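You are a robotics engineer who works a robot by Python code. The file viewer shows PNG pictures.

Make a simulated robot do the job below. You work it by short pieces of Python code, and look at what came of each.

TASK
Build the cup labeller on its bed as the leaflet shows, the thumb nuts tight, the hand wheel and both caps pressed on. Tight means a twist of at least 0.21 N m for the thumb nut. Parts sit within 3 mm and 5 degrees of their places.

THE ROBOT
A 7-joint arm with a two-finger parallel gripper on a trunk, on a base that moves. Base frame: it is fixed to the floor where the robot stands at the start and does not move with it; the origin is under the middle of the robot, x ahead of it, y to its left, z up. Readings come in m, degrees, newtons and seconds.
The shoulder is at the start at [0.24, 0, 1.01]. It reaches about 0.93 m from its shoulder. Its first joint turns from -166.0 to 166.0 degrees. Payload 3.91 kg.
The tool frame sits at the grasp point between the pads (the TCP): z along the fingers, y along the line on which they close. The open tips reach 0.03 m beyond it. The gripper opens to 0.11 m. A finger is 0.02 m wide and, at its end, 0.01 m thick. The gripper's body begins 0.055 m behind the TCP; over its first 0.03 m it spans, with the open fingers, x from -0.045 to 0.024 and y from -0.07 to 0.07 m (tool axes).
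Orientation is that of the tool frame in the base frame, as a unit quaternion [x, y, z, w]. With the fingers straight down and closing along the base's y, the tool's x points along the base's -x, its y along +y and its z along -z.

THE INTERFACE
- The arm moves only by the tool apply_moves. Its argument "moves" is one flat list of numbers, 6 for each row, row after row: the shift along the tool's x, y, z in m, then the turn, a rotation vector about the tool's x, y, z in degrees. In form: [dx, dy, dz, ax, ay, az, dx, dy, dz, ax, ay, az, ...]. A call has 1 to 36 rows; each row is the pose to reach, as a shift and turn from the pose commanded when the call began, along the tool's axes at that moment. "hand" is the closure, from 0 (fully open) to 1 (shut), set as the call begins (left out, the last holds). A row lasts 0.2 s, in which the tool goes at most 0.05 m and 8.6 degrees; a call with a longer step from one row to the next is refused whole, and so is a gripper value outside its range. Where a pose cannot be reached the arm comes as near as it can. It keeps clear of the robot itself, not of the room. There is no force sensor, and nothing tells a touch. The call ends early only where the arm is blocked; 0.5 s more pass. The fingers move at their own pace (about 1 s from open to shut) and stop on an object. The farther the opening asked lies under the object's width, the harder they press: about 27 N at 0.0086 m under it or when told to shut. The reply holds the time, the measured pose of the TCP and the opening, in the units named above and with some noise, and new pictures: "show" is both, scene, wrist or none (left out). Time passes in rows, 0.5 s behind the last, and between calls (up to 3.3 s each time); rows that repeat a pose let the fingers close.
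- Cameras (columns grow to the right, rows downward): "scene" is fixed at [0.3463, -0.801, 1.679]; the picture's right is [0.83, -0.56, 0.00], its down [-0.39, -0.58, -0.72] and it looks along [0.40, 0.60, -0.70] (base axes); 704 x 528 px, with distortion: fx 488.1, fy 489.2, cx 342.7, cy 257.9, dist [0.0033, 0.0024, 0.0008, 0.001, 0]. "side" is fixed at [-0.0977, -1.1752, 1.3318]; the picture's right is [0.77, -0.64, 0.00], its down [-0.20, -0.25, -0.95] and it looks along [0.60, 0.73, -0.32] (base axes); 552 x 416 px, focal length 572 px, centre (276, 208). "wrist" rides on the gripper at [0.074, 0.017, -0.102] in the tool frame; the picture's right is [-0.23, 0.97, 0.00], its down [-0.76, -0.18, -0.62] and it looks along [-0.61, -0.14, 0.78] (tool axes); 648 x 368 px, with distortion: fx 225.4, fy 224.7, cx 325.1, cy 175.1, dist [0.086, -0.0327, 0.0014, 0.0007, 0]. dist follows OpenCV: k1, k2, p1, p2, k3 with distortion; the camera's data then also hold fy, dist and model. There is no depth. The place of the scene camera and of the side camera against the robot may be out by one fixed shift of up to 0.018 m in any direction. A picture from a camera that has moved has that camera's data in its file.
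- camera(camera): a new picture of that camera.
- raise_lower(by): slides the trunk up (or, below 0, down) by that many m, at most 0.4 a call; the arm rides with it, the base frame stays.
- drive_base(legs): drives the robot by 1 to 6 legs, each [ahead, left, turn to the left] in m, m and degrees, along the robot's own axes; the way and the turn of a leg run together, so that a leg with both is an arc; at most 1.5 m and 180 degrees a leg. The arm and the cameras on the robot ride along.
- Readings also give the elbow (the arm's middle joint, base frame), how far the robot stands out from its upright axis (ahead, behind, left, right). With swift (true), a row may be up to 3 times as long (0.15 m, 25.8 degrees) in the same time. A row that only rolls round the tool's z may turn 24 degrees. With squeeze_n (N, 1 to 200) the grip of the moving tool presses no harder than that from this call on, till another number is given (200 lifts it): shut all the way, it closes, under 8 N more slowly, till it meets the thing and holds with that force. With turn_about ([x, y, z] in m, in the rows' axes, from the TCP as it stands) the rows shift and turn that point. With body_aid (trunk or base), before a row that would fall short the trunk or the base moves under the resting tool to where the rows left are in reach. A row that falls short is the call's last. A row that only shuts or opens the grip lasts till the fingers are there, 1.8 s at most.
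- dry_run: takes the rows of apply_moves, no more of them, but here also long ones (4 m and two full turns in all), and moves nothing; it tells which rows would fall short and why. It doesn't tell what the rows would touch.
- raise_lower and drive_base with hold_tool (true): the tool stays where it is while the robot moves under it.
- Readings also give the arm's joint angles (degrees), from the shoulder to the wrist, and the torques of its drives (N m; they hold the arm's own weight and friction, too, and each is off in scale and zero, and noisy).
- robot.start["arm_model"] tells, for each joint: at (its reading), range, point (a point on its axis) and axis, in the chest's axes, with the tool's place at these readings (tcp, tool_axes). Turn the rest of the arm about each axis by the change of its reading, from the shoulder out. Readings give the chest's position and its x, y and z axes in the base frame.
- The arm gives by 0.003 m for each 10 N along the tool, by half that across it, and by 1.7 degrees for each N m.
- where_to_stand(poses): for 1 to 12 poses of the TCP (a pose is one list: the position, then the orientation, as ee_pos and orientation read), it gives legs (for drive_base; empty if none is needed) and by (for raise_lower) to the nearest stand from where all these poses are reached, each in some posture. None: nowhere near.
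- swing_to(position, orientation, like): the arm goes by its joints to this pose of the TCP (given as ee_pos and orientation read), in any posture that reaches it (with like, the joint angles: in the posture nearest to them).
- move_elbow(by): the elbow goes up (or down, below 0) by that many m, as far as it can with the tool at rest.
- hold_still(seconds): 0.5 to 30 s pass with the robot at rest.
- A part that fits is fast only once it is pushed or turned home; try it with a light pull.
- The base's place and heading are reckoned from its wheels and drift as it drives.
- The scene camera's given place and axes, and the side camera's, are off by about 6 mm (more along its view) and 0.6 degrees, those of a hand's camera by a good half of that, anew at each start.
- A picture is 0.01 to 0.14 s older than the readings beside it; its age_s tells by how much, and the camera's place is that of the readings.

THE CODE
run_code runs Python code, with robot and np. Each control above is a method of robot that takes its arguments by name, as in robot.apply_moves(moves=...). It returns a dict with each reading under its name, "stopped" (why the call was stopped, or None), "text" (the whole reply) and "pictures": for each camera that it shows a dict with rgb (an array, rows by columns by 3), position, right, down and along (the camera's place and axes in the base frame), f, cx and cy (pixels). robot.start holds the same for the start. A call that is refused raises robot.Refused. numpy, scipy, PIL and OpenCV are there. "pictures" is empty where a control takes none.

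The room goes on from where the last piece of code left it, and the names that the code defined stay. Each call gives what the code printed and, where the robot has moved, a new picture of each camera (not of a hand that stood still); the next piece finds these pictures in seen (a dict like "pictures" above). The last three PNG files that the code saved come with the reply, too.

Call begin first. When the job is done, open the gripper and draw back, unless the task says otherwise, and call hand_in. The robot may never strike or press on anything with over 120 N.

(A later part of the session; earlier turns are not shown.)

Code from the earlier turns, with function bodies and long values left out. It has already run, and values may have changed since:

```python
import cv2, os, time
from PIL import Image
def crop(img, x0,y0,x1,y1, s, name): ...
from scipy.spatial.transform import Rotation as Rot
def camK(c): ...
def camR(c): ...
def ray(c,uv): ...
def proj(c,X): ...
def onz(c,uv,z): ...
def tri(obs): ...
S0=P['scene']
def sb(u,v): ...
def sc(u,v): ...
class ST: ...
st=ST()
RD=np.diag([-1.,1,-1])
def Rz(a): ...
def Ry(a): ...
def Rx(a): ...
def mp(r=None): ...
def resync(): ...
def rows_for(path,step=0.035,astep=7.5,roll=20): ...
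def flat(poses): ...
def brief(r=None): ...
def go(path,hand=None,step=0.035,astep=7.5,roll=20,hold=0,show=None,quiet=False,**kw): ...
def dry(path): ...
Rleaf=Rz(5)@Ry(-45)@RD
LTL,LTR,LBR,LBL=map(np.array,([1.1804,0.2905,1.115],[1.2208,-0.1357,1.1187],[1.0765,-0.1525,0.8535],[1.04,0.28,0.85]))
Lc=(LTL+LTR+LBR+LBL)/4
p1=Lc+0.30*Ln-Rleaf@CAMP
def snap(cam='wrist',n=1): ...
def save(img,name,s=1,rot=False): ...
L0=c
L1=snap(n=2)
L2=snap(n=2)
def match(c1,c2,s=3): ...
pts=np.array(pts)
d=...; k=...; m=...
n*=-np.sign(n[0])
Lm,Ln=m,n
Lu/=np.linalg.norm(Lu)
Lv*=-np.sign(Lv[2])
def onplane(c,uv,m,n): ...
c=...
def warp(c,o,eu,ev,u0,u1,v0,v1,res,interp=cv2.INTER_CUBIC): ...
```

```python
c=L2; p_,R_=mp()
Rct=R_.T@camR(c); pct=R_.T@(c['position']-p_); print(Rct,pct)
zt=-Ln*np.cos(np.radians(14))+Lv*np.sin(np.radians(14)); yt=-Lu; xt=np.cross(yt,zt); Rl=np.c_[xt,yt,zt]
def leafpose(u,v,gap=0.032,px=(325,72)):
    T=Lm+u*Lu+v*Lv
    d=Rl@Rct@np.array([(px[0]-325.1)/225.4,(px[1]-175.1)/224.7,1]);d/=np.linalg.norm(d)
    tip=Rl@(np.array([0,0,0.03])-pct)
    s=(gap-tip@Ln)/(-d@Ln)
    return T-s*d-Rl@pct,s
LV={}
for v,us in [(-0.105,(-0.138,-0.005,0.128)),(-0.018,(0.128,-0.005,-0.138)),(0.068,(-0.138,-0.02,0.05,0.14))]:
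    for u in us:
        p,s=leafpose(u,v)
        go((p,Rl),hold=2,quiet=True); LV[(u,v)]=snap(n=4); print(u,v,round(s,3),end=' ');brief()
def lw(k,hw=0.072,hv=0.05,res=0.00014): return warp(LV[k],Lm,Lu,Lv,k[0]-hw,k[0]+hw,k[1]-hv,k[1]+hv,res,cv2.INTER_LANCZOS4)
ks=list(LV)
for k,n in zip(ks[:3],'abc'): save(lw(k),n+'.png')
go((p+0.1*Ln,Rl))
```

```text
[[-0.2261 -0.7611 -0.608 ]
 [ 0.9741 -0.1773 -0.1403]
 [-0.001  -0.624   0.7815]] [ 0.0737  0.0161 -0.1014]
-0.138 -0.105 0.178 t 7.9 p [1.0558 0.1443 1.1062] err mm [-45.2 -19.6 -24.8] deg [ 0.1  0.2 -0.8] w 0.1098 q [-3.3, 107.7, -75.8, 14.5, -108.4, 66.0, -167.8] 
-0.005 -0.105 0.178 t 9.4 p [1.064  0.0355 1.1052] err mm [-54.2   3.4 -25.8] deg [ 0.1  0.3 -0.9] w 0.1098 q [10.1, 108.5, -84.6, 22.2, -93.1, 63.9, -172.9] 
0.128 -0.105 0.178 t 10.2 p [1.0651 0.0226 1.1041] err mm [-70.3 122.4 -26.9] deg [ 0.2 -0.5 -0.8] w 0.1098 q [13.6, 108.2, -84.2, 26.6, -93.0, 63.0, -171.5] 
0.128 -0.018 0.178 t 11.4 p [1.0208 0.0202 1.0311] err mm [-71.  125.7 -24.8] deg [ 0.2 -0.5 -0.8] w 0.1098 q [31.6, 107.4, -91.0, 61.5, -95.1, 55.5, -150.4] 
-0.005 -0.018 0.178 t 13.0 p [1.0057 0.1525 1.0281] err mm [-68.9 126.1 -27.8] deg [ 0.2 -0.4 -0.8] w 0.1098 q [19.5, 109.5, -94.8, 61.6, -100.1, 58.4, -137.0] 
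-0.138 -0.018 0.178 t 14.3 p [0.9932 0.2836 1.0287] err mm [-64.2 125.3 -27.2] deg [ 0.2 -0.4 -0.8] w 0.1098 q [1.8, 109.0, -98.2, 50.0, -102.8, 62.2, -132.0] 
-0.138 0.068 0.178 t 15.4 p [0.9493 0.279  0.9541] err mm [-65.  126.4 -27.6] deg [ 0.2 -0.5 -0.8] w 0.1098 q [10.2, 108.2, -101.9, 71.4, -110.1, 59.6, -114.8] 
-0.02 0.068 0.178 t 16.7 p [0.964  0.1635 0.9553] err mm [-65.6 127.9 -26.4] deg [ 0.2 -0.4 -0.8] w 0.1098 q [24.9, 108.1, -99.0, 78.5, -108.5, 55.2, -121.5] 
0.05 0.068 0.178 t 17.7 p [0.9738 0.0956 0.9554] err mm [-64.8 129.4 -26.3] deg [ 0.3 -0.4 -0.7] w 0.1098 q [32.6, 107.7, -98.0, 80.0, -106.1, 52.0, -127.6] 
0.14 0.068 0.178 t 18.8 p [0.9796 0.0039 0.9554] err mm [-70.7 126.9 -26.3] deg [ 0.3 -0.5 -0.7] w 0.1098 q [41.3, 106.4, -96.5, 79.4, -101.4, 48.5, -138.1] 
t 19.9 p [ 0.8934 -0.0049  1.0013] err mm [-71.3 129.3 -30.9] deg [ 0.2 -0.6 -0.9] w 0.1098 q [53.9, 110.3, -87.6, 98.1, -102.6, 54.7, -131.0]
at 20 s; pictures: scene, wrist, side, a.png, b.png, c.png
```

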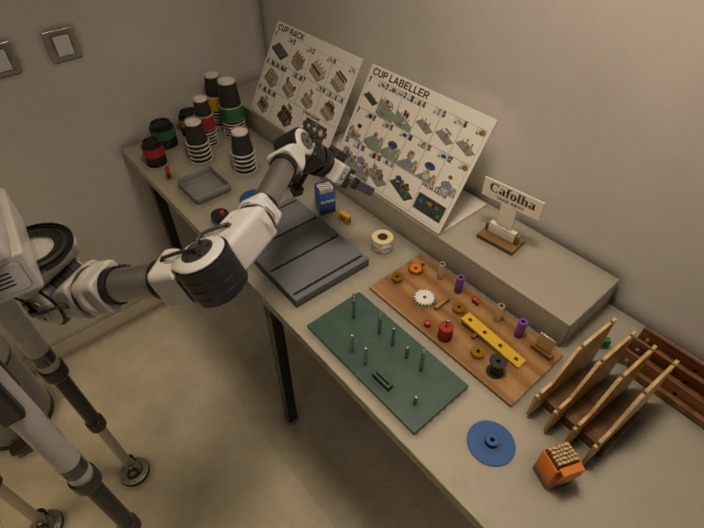

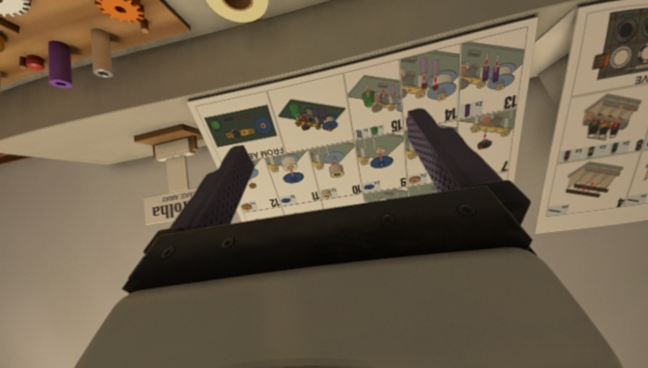

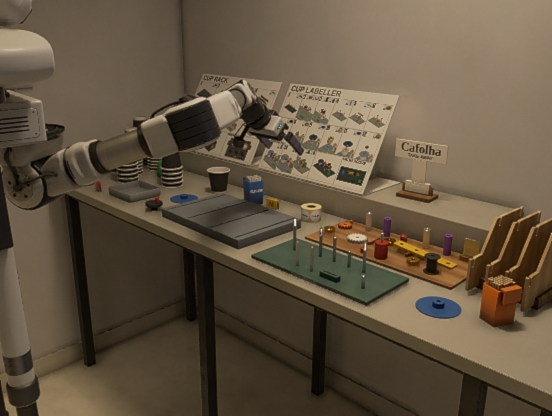

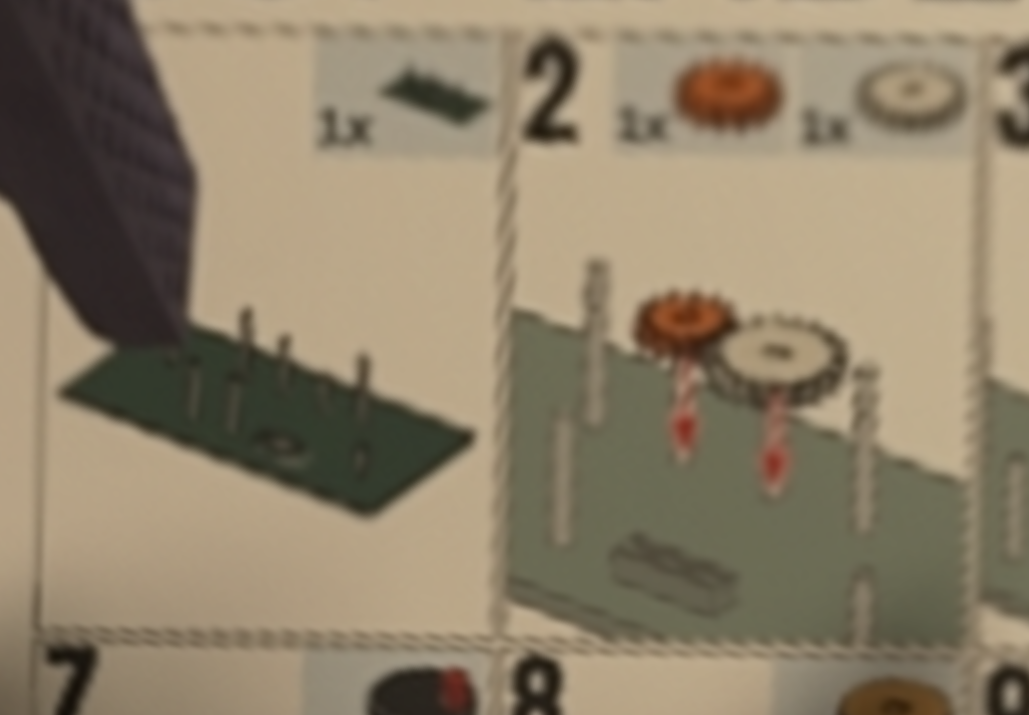

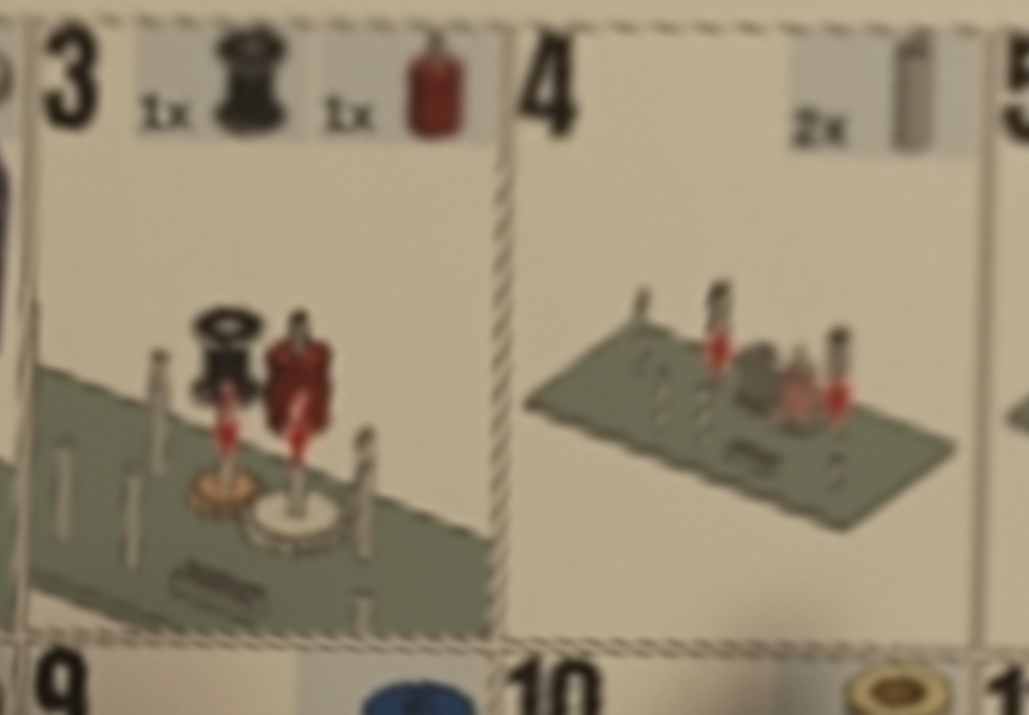

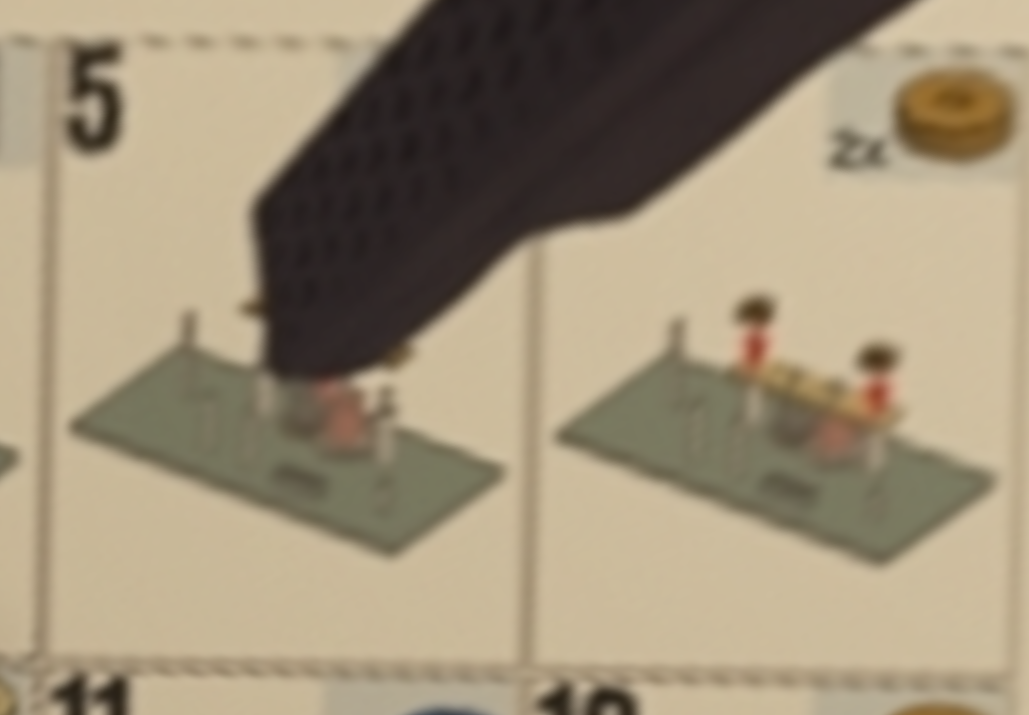

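```python
for i in (3,4,5): print(st.log[i][2]['text']); print(st.log[i][2].keys()); print()
def lw2(c,u0,u1,v0,v1,res=0.00016): return warp(c,Lm,Lu,Lv,u0,u1,v0,v1,res,cv2.INTER_LANCZOS4)
save(lw2(LV[ks[3]],-0.08,0.08,-0.065,0.035),'a.png')
save(lw2(LV[ks[4]],-0.21,-0.05,-0.065,0.035),'b.png')
save(lw2(LV[ks[7]],-0.215,-0.055,0.02,0.12),'c.png')
```

```text
t: 7.9
ee_pos: [1.0558, 0.1443, 1.1062]
orientation: [-0.053, 0.921, 0.023, 0.386]
width: 0.1098
joint angles: [-3.3, 107.7, -75.8, 14.5, -108.4, 66.0, -167.8]
joint torques: [-0.09, 22.93, 1.16, 2.08, -0.4, -0.9, -0.01]
elbow: [0.5775, 0.0547, 1.1262]
out of reach, approached as far as the arm can: row 5 (row 5: the arm is stretched; short by 0.025 m and 0.0 degrees)
joints allow a turn about the tool's z of: [340.0, 0.0]
trunk travel left (down, up): [-0.525, 0.157]
robot x, y, heading: [-0.0016, 0.0003, -0.2]
stands out: [1.091, 0.34, 0.34, 0.34]
chest position: [0.14, 0.0006, 1.0087]
chest axes: [[1.0, 0.0001, 0.0], [-0.0001, 1.0, -0.0001], [0.0, 0.0001, 1.0]]
dict_keys(['stopped', 'text', 't', 'ee_pos', 'orientation', 'width', 'joint angles', 'joint torques', 'elbow', 'out of reach, approached as far as the arm can', "joints allow a turn about the tool's z of", 'trunk travel left (down, up)', 'robot x, y, heading', 'stands out', 'chest position', 'chest axes'])

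t: 9.4
ee_pos: [1.064, 0.0355, 1.1052]
orientation: [-0.052, 0.921, 0.023, 0.385]
width: 0.1098
joint angles: [10.1, 108.5, -84.6, 22.2, -93.1, 63.9, -172.9]
joint torques: [0.46, 23.47, 2.94, 0.79, -0.21, -0.75, -0.02]
elbow: [0.5827, -0.0266, 1.1294]
out of reach, approached as far as the arm can: row 4 (row 4: joint 7 at its end (1 is at the shoulder); short by 0.024 m and 0.0 degrees)
joints allow a turn about the tool's z of: [340.0, 0.0]
trunk travel left (down, up): [-0.525, 0.157]
robot x, y, heading: [-0.0016, 0.0003, -0.2]
stands out: [1.1, 0.34, 0.34, 0.34]
chest position: [0.1393, 0.0002, 1.0128]
chest axes: [[1.0, 0.0001, 0.0], [-0.0001, 1.0, 0.0], [0.0, 0.0, 1.0]]
dict_keys(['stopped', 'text', 't', 'ee_pos', 'orientation', 'width', 'joint angles', 'joint torques', 'elbow', 'out of reach, approached as far as the arm can', "joints allow a turn about the tool's z of", 'trunk travel left (down, up)', 'robot x, y, heading', 'stands out', 'chest position', 'chest axes'])

t: 10.2
ee_pos: [1.0651, 0.0226, 1.1041]
orientation: [-0.053, 0.918, 0.024, 0.391]
width: 0.1098
joint angles: [13.6, 108.2, -84.2, 26.6, -93.0, 63.0, -171.5]
joint torques: [0.1, 22.73, 3.25, -0.03, -0.27, -0.79, -0.08]
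elbow: [0.5807, -0.047, 1.1288]
out of reach, approached as far as the arm can: row 1 (row 1: joint 7 at its end (1 is at the shoulder); short by 0.021 m and 0.0 degrees)
joints allow a turn about the tool's z of: [340.0, 0.0]
trunk travel left (down, up): [-0.525, 0.157]
robot x, y, heading: [-0.0016, 0.0003, -0.2]
stands out: [1.1, 0.34, 0.34, 0.34]
chest position: [0.1393, 0.0, 1.0129]
chest axes: [[1.0, 0.0, 0.0], [0.0, 1.0, 0.0002], [0.0, -0.0002, 1.0]]
dict_keys(['stopped', 'text', 't', 'ee_pos', 'orientation', 'width', 'joint angles', 'joint torques', 'elbow', 'out of reach, approached as far as the arm can', "joints allow a turn about the tool's z of", 'trunk travel left (down, up)', 'robot x, y, heading', 'stands out', 'chest position', 'chest axes'])
at 20 s; pictures: a.png, b.png, c.png
```

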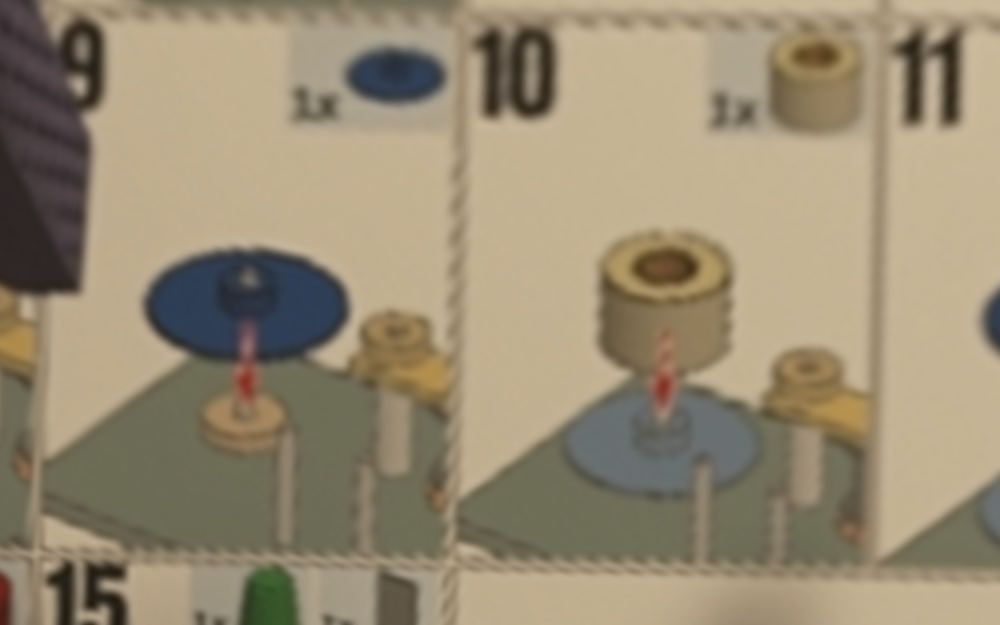

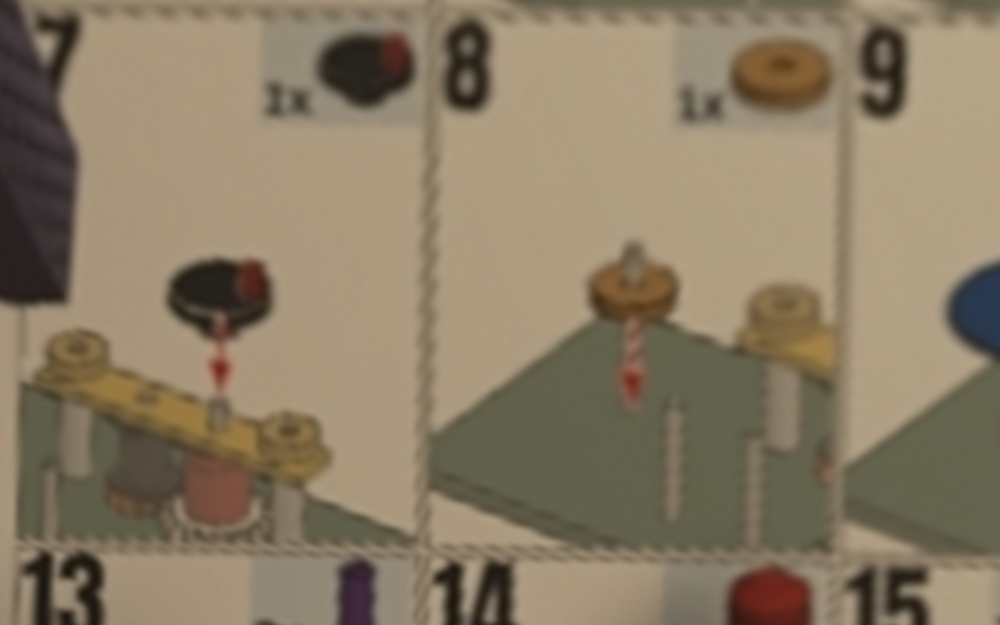

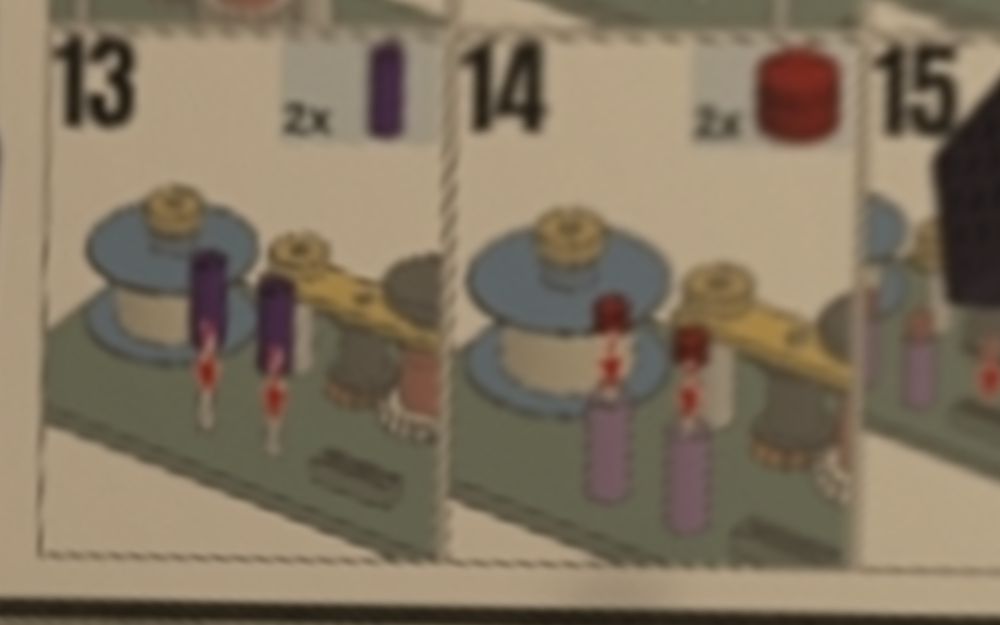

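```python
BASEKEYS={'stopped','text','t','ee_pos','orientation','width','joint angles','joint torques','elbow',"joints allow a turn about the tool's z of",'trunk travel left (down, up)','robot x, y, heading','stands out','chest position','chest axes','pictures'}
def go(path,hand=None,step=0.035,astep=7.5,roll=20,hold=0,show=None,quiet=False,maxerr=0.02,**kw):
    if isinstance(path,tuple): path=[path]
    poses=rows_for(path,step,astep,roll); poses+= [poses[-1]]*hold
    while poses:
        ch,poses=poses[:36],poses[36:]
        a=dict(moves=flat(ch),**kw)
        if hand is not None: a['hand']=float(hand)
        if show and not poses: a['show']=show
        r=robot.apply_moves(**a); st.r=r; st.p,st.R=ch[-1]; st.log.append((st.p.copy(),st.R.copy(),{k:v for k,v in r.items() if k!='pictures'}))
        extra={k:r[k] for k in r if k not in BASEKEYS}
        if extra: print('EXTRA',extra)
        if r['stopped'] or any('reach' in k for k in extra) or np.linalg.norm(mp()[0]-st.p)>maxerr:
            brief(); resync(); raise RuntimeError('stopped/short')
    if not quiet: brief()
    return r
st.r=robot.hold_still(seconds=0.5); resync()
for u,v in [(0.14,0.068),(0.05,0.068),(-0.03,0.068),(0.128,-0.018)]:
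    p,s=leafpose(u,v,gap=0.036)
    r=dry((p,Rl))
    if 'every row' in r['text']:
        go((p,Rl),hold=2); LV[(u,v)]=snap(n=4)
go((st.p+0.1*Ln,Rl))
save(lw2(LV[(0.14,0.068)],0.085,0.2,0.03,0.115,0.0001),'a.png')
save(lw2(LV[(0.05,0.068)],-0.012,0.1,0.025,0.115,0.0001),'b.png')
save(np.hstack([lw2(LV[(-0.03,0.068)],-0.08,0.0,0.02,0.12),lw2(LV[(0.128,-0.018)],0.055,0.2,-0.065,0.035)[:625]]),'c.png')
```

```text
would fall short: row 1 (row 1: joint 7 at its end (1 is at the shoulder); short by 0.006 m and 0.0 degrees; another posture of the arm reaches the last pose; with body_aid the robot looks for a place from which the rows are in reach)
every row is in reach
t 21.8 p [ 1.0355 -0.0372  0.9862] err mm [ 0.3 -3.2  2.5] deg [ 0.   0.2 -0.5] w 0.1098 q [34.1, 102.3, -90.6, 57.7, -94.4, 52.8, -158.5] 
every row is in reach
t 22.9 p [1.0293 0.0408 0.9875] err mm [ 4.5 -4.5  3.8] deg [-0.1 -0.1 -0.5] w 0.1098 q [29.2, 104.3, -93.2, 61.7, -98.5, 53.6, -147.6] 
would fall short: row 1 (row 1: joint 7 at its end (1 is at the shoulder); short by 0.067 m and 0.0 degrees; the last pose is in reach with the trunk moved by 0.1 m; with body_aid the robot looks for a place from which the rows are in reach)
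t 24.1 p [0.9445 0.0307 1.0377] err mm [ 5.2 -3.4  3.4] deg [ 0.   0.  -0.5] w 0.1098 q [42.8, 111.9, -88.4, 83.4, -97.3, 57.4, -137.6]
at 24 s; pictures: scene, wrist, side, a.png, b.png, c.png
```

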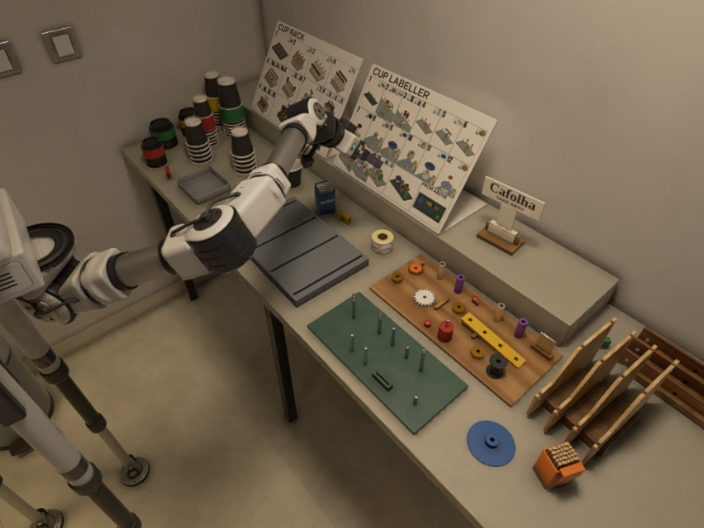

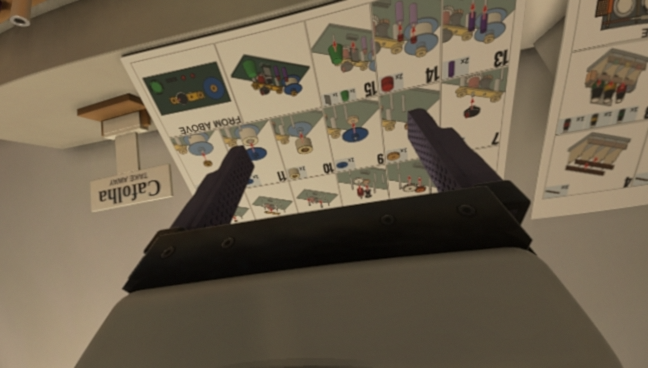

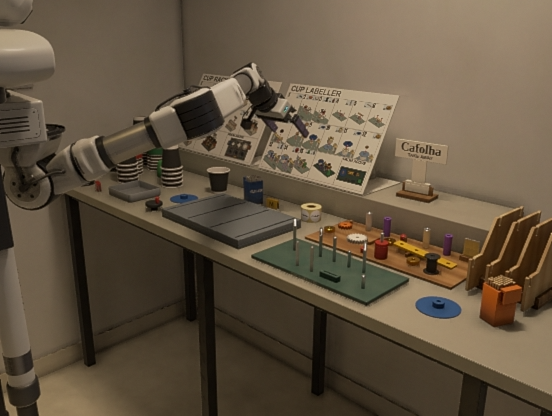

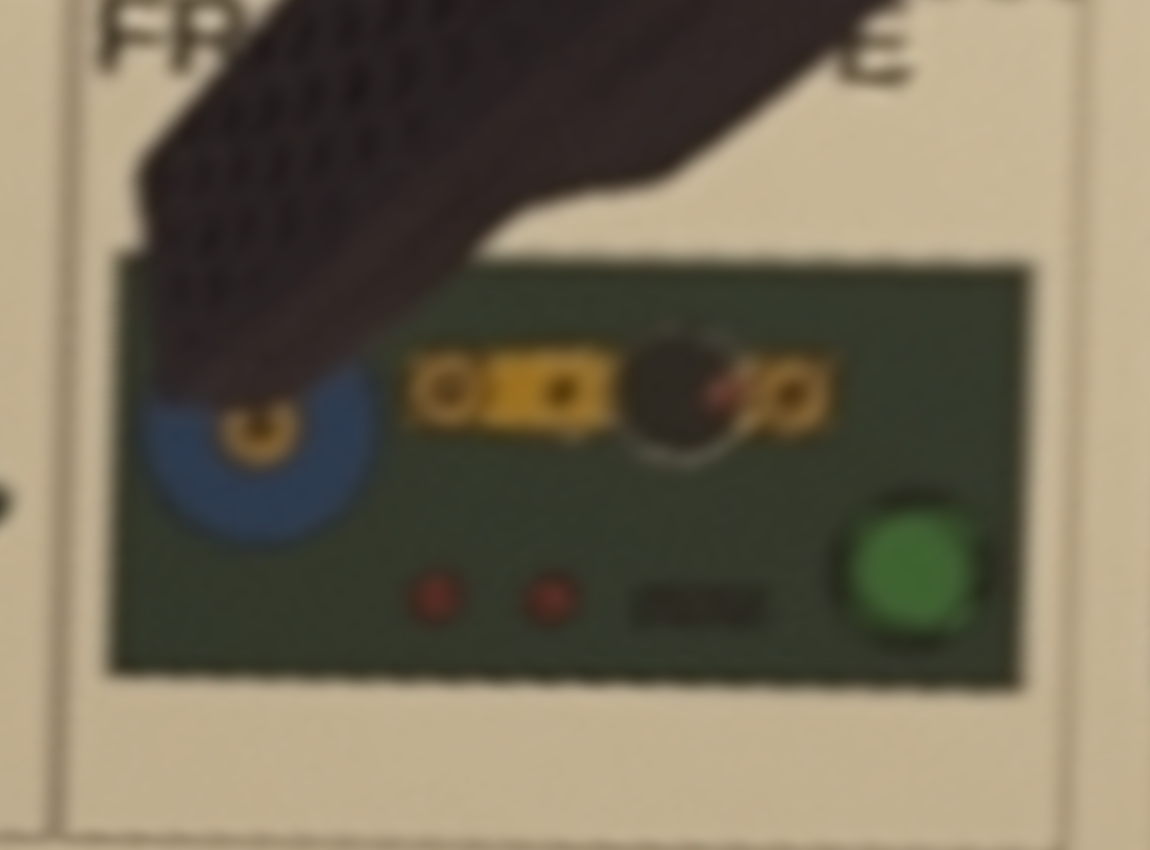

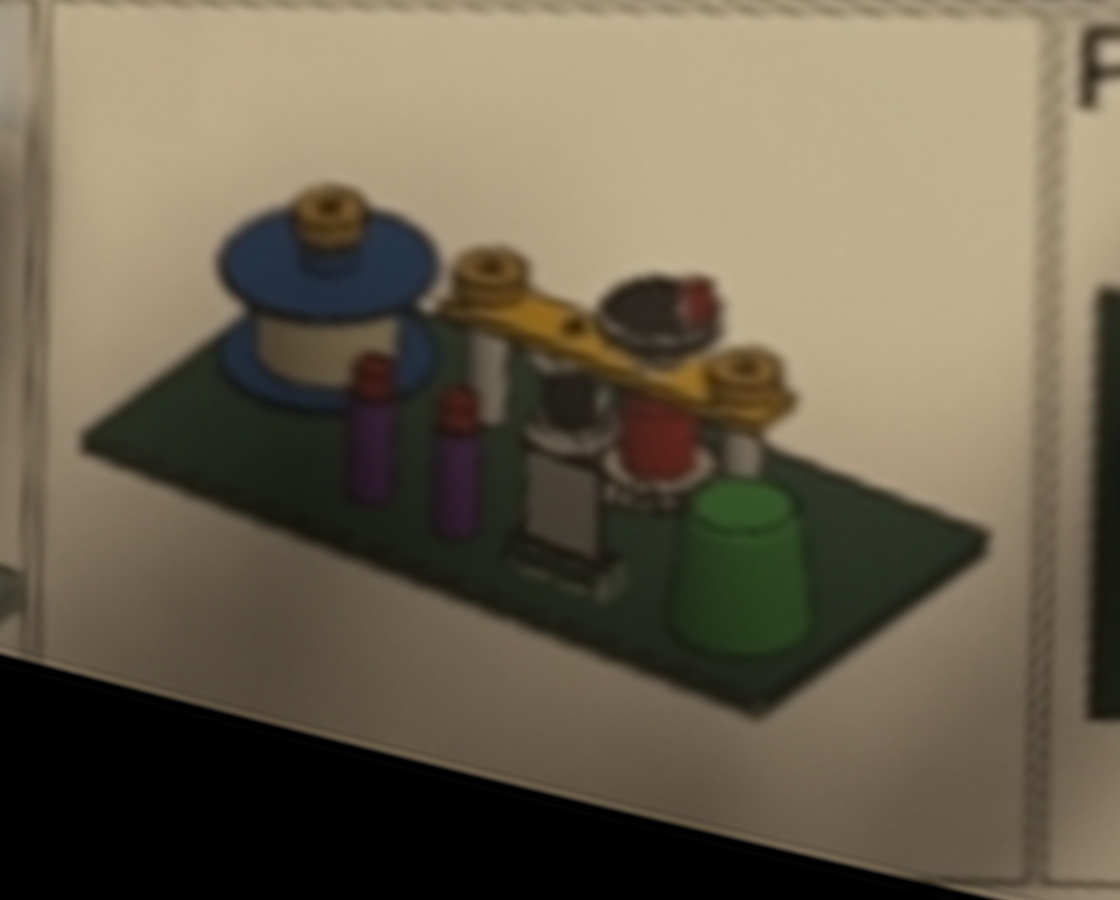

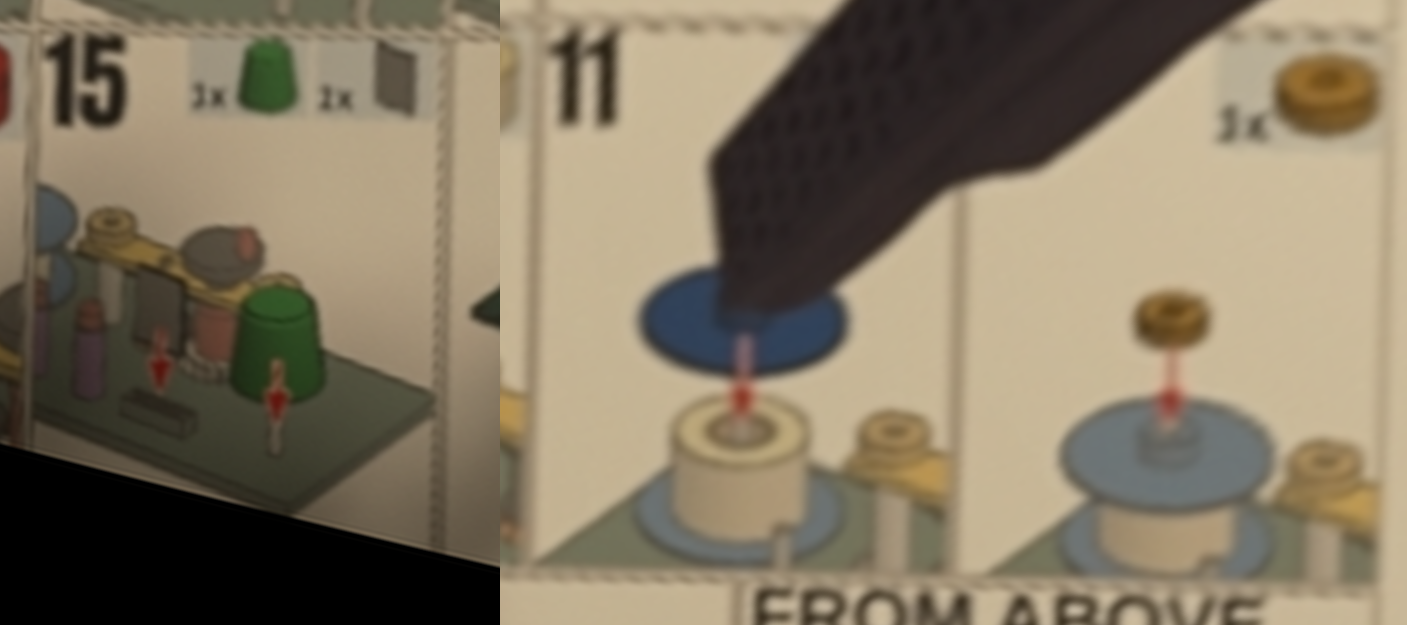

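```python
AM=robot.start['arm_model'];Q0=np.array(AM['at']);QR=np.array(AM['range']);AP=np.array(AM['point']);AA=np.array(AM['axis']);AA=AA/np.linalg.norm(AA,axis=1)[:,None]
def fkc(q):
    R=np.eye(3);t=np.zeros(3);pts=[];axs=[]
    for i in range(7):
        pts.append(R@AP[i]+t);axs.append(R@AA[i])
        Ri=Rot.from_rotvec(AA[i]*np.radians(q[i]-Q0[i])).as_matrix()
        t=t+R@(AP[i]-Ri@AP[i]);R=R@Ri
    return R@np.array(AM['tcp'])+t,R@np.array(AM['tool_axes']).T,np.array(pts),np.array(axs)
def fk(q,r=None):
    r=r or st.r
    C=np.array(r['chest axes']).T;c=np.array(r['chest position'])
    p,R,pts,axs=fkc(q);return C@p+c,C@R,pts@C.T+c,axs@C.T
for l in st.log[::3]:
    r=l[2];p,R,_,_=fk(r['joint angles'],r);print((p-r['ee_pos'])*1e3,np.degrees(Rot.from_matrix(R@mp(r)[1].T).as_rotvec()))
SV=[]
for x,y,z,yaw in [(0.78,0.15,1.08,0),(0.70,0.42,1.10,15),(0.76,-0.12,1.03,0),(0.70,-0.38,1.03,-10)]:
    go((np.array([x,y,z]),Rz(yaw)@RD),hold=2);SV.append(snap(n=2))
def top(c,x0,x1,y0,y1,z=0.78,res=0.0006): return warp(c,np.array([0,0,z]),np.array([0,-1.,0]),np.array([-1.,0,0]),-y1,-y0,-x1,-x0,res)
save(SV[0]['rgb'][:230],'a.png',2.5,True);save(SV[1]['rgb'][:230],'b.png',2.5,True);save(np.vstack([SV[2]['rgb'][:230],SV[3]['rgb'][:230]]),'c.png',2.5,True)
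```

```text
[-1.5042 -0.3265  1.2346] [-0.0955 -0.0058 -0.0843]
[-0.0779  0.4591 -1.6036] [ 0.0251 -0.0573 -0.1549]
[ 0.4801 -0.1071 -0.4807] [ 0.0386 -0.1587 -0.1114]
[-0.5679 -0.0373  1.0444] [-0.017  -0.2116 -0.1286]
[-0.5985 -0.9493  0.8428] [-0.0891 -0.0654 -0.1076]
[-1.5585  0.8795 -0.5667] [0.0043 0.1583 0.019 ]
t 26.0 p [0.7826 0.1477 1.0851] err mm [ 2.6 -2.3  5.1] deg [ 0.1 -0.  -0.3] w 0.1098 q [24.0, 113.9, -77.4, 70.8, -70.3, 108.7, -126.7] 
t 28.4 p [0.7039 0.4172 1.1033] err mm [ 3.9 -2.8  3.3] deg [-0.3 -0.  -0.1] w 0.1098 q [-17.4, 115.8, -85.2, 44.4, -74.5, 111.6, -129.1] 
t 32.1 p [ 0.7621 -0.1207  1.0321] err mm [ 2.1 -0.7  2.1] deg [0.2 0.  0.1] w 0.1098 q [57.7, 107.9, -75.0, 83.9, -72.9, 106.1, -149.1] 
t 35.3 p [ 0.6995 -0.3787  1.0362] err mm [-0.5  1.3  6.2] deg [ 0.1  0.1 -0.4] w 0.1098 q [72.7, 99.9, -67.0, 67.6, -89.1, 115.0, -172.5]
at 35 s; pictures: scene, wrist, side, a.png, b.png, c.png
```

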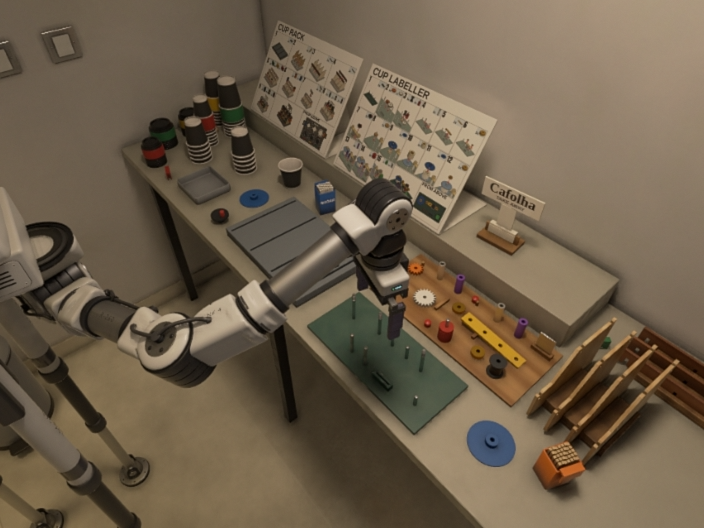

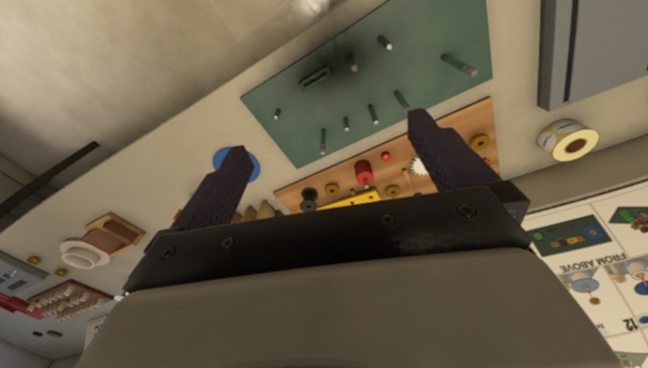

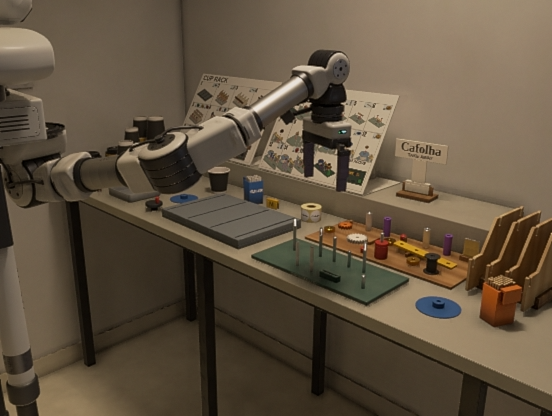

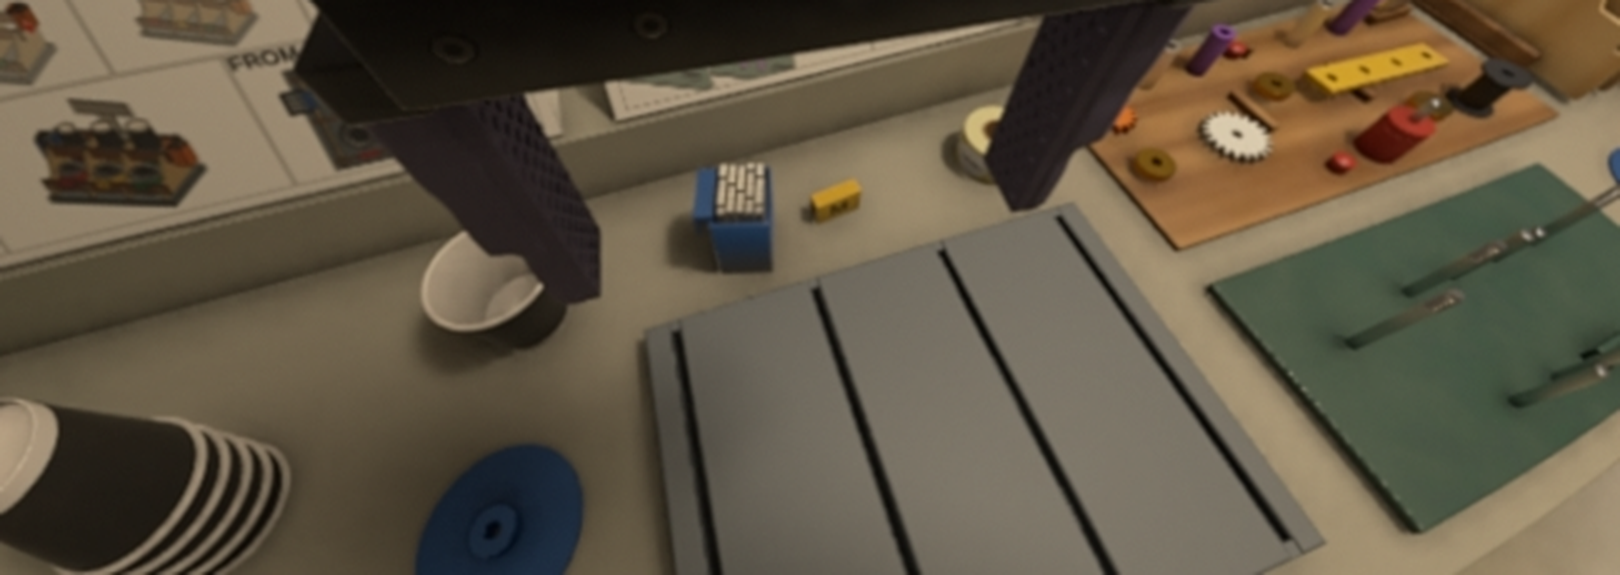

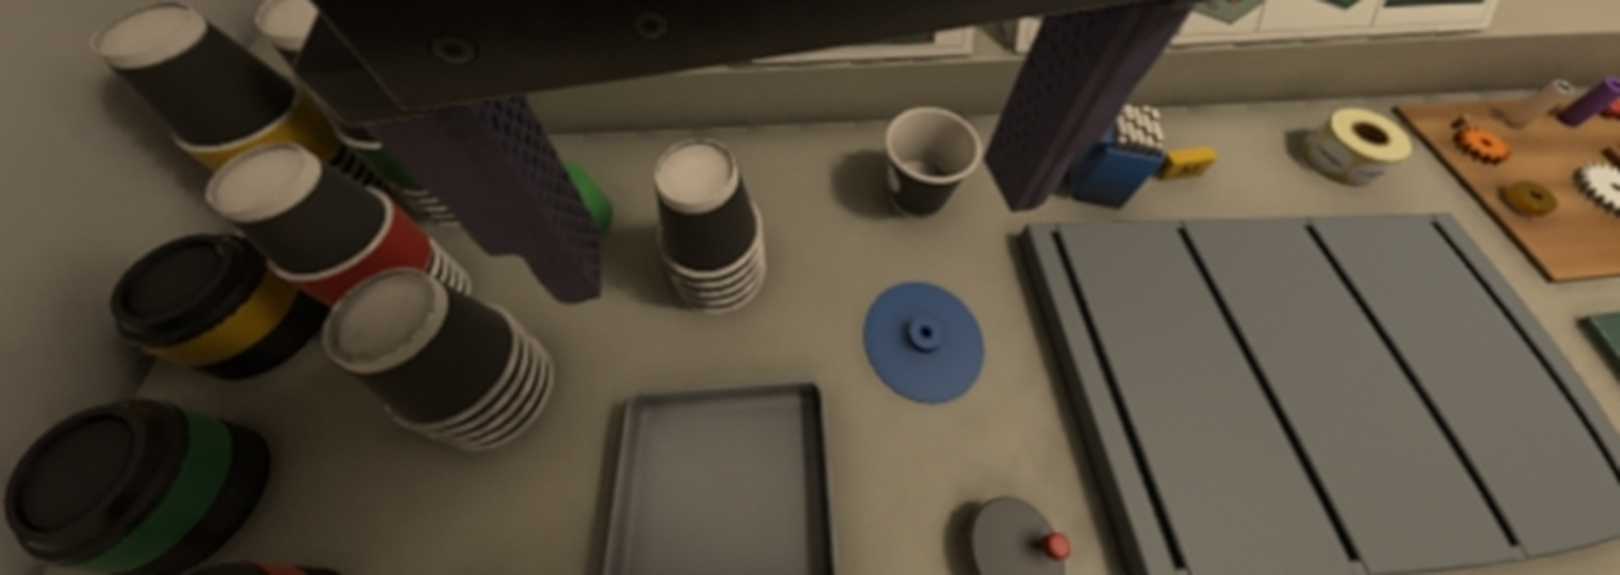

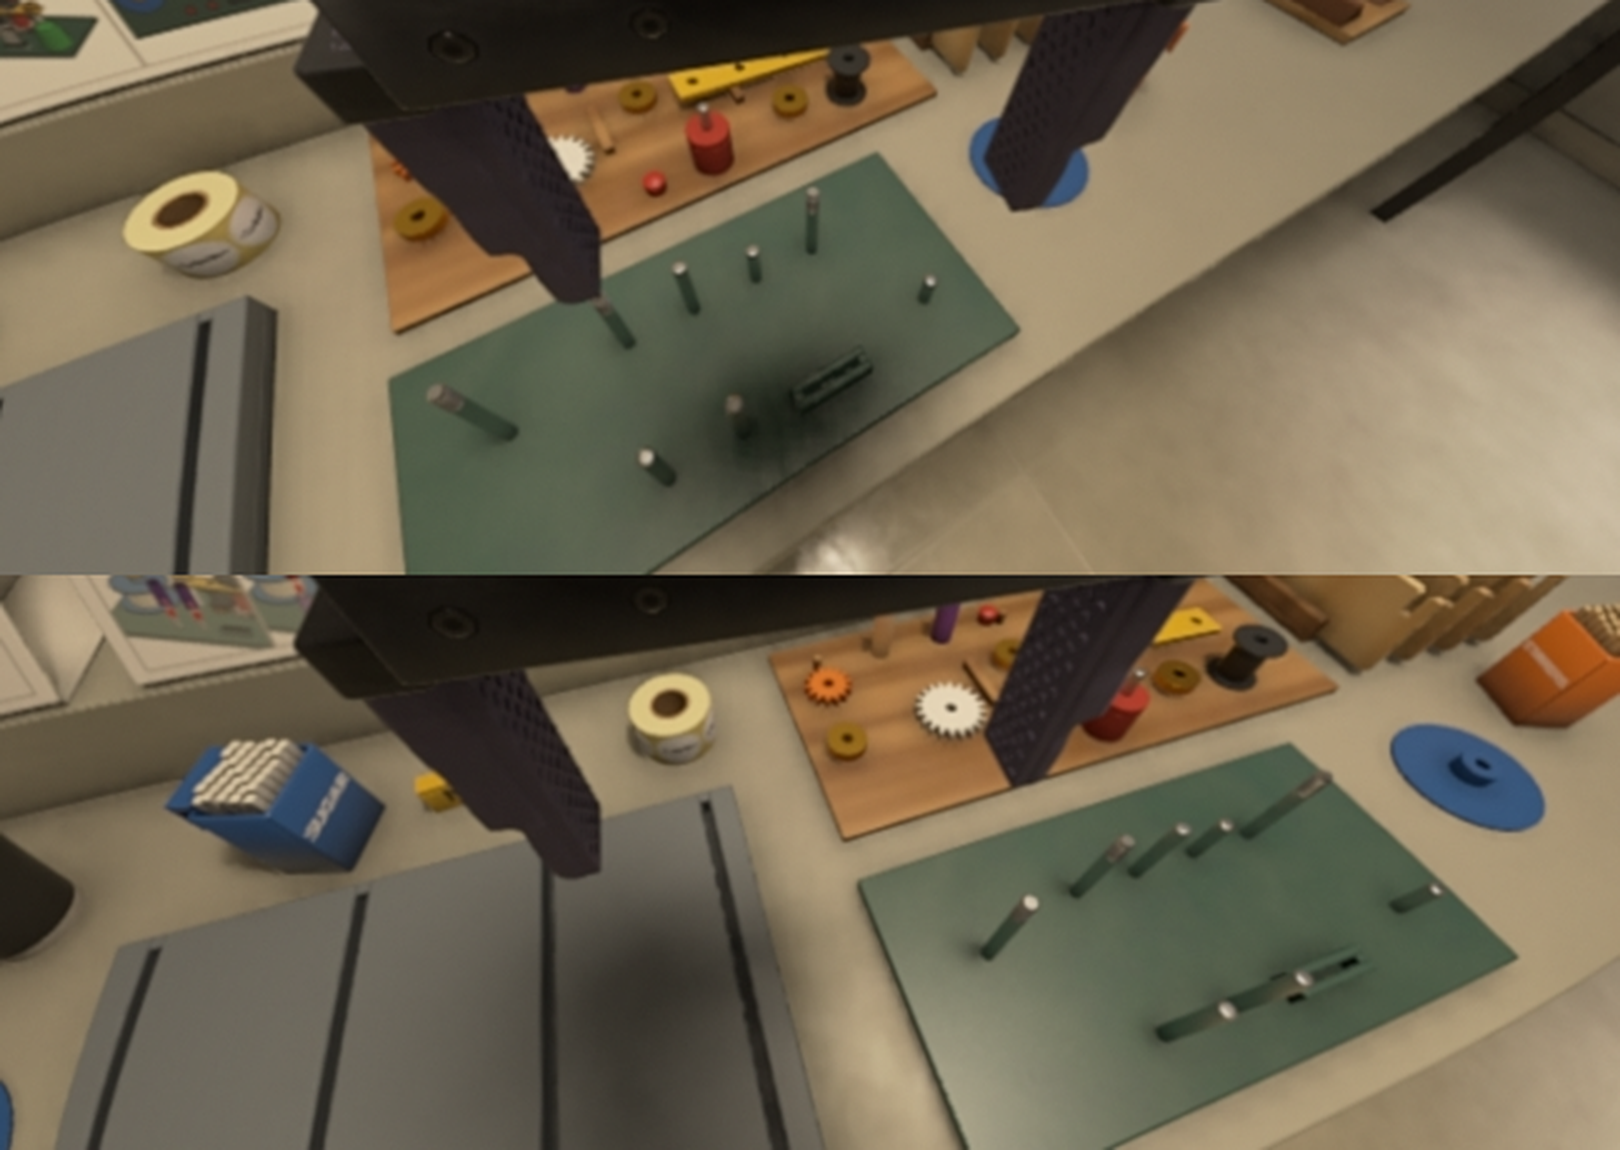

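```python
rs=[robot.camera(camera='wrist') for i in range(12)]
print(rs[0]['text']); print([r.get('t') for r in rs])
if 'ee_pos' in rs[0]:
    print(np.std([r['ee_pos'] for r in rs],0)*1e3, np.std([r['orientation'] for r in rs],0), np.std([r['joint angles'] for r in rs],0),np.std([r['joint torques'] for r in rs],0))
print(np.std([r['pictures']['wrist']['position'] for r in rs],0)*1e3,np.std([r['pictures']['wrist']['along'] for r in rs],0))
rs=[robot.hold_still(seconds=0.5) for i in range(8)]
print(np.array([r['ee_pos'] for r in rs])); print(np.array([r['orientation'] for r in rs]));print(np.array([r['joint angles'] for r in rs]));print(np.array([r['joint torques'] for r in rs]));print(np.array([r['chest position'] for r in rs]))
print(onz(S0,[(123,150),(290,325),(475,526)],0.785))
print(onz(SV[3],[(330,20),(200,112),(20,230)],0.785))
```

```text
taken
[None, None, None, None, None, None, None, None, None, None, None, None]
[0. 0. 0.] [0. 0. 0.]
[[ 0.6996 -0.3787  1.0361]
 [ 0.6996 -0.3787  1.0361]
 [ 0.6996 -0.3787  1.0361]
 [ 0.6995 -0.3787  1.0361]
 [ 0.6996 -0.3787  1.0361]
 [ 0.6996 -0.3787  1.0361]
 [ 0.6995 -0.3787  1.0361]
 [ 0.6996 -0.3787  1.0361]]
[[ 0.091  0.996  0.001 -0.001]
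 [ 0.091  0.996  0.001 -0.001]
 [ 0.091  0.996  0.001 -0.001]
 [ 0.091  0.996  0.001 -0.001]
 [ 0.091  0.996  0.001 -0.001]
 [ 0.091  0.996  0.001 -0.001]
 [ 0.091  0.996  0.001 -0.001]
 [ 0.091  0.996  0.001 -0.001]]
[[  72.7   99.9  -67.    67.6  -89.1  115.  -172.5]
 [  72.7   99.9  -67.    67.6  -89.1  115.  -172.5]
 [  72.7   99.9  -67.    67.6  -89.1  115.  -172.5]
 [  72.7   99.9  -67.    67.6  -89.1  115.  -172.5]
 [  72.7   99.9  -67.    67.6  -89.1  115.  -172.5]
 [  72.7   99.9  -67.    67.6  -89.1  115.  -172.5]
 [  72.7   99.9  -67.    67.6  -89.1  115.  -172.5]
 [  72.7   99.9  -67.    67.6  -89.1  115.  -172.5]]
[[-0.05 19.22  6.47  0.6  -0.14 -0.05 -0.07]
 [ 0.14 19.18  6.38  0.56 -0.13 -0.04 -0.05]
 [ 0.19 19.29  6.3   0.55 -0.12 -0.03 -0.09]
 [ 0.12 19.2   6.41  0.67 -0.14 -0.05 -0.09]
 [ 0.14 19.3   6.36  0.6  -0.14 -0.04 -0.08]
 [ 0.21 19.27  6.44  0.6  -0.14 -0.03 -0.06]
 [ 0.25 19.44  6.34  0.72 -0.13 -0.04 -0.08]
 [ 0.06 19.24  6.41  0.56 -0.13 -0.05 -0.09]]
[[ 0.1404 -0.0001  1.0134]
 [ 0.1404 -0.0001  1.0134]
 [ 0.1404 -0.0001  1.0134]
 [ 0.1404 -0.0001  1.0134]
 [ 0.1404 -0.0001  1.0134]
 [ 0.1404 -0.0001  1.0134]
 [ 0.1404 -0.0001  1.0134]
 [ 0.1404 -0.0001  1.0134]]
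[[ 0.5365  0.8231  0.785 ]
 [ 0.6379 -0.1511  0.785 ]
 [ 0.6859 -0.6941  0.785 ]]
[[ 0.6591 -0.3521  0.785 ]
 [ 0.6885 -0.5899  0.785 ]
 [ 0.7511 -1.1718  0.785 ]]
at 39 s; pictures: scene, wrist, side
```

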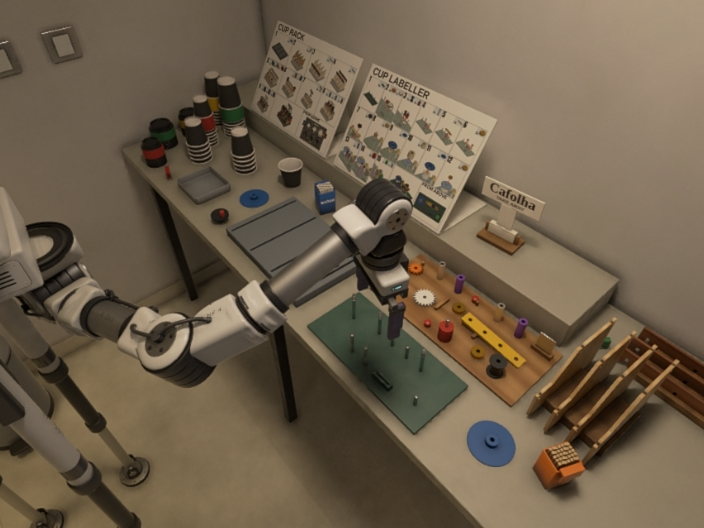

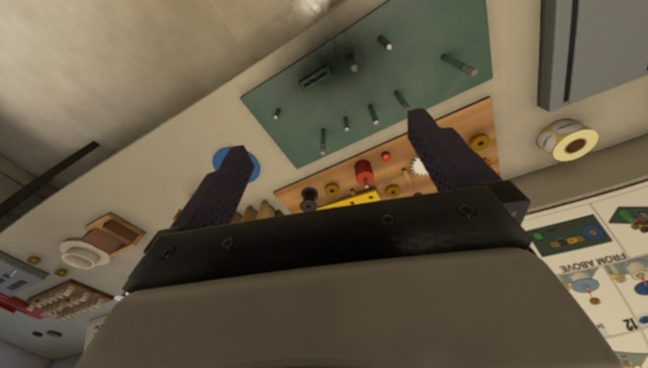

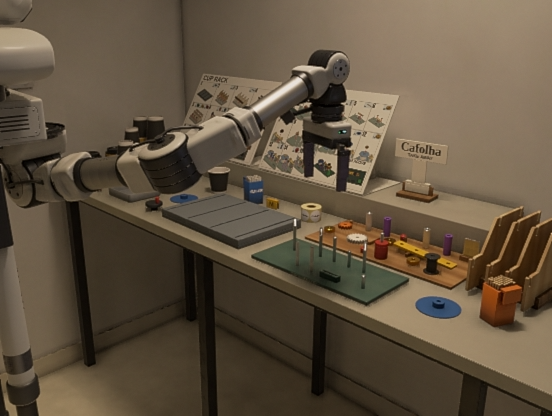

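```python
go((np.array([0.68,-0.15,1.06]),Rz(10)@RD),hold=1)
st.r=robot.raise_lower(by=0.09); resync(); brief()
st.r=robot.drive_base(legs=[[0.17,-0.27,0]]); print(st.r['text']); resync()
```

```text
t 41.4 p [ 0.6794 -0.1508  1.065 ] err mm [-0.6 -0.8  5. ] deg [-0.4  0.1 -0.4] w 0.1098 q [71.0, 109.5, -67.6, 96.4, -67.2, 109.0, -156.7] 
t 43.0 p [ 0.6796 -0.1512  1.1555] err mm [0. 0. 0.] deg [0. 0. 0.] w 0.1098 q [71.1, 109.5, -67.8, 96.4, -67.1, 108.7, -156.8] 
t: 45.8
ee_pos: [0.8355, -0.4199, 1.155]
orientation: [-0.079, 0.997, -0.002, -0.002]
width: 0.1098
joint angles: [71.1, 109.5, -67.8, 96.4, -67.1, 108.7, -156.8]
joint torques: [0.27, 14.75, 6.78, -2.04, -0.21, -0.08, -0.03]
elbow: [0.5332, -0.5709, 1.2322]
trunk travel left (down, up): [-0.615, 0.067]
robot x, y, heading: [0.1549, -0.2612, -0.8]
stands out: [0.73, 0.34, 0.34, 0.377]
chest position: [0.2985, -0.2624, 1.0998]
chest axes: [[0.9999, -0.0114, 0.0001], [0.0114, 0.9999, -0.0004], [-0.0001, 0.0004, 1.0]]
at 46 s; pictures: scene, wrist, side
```

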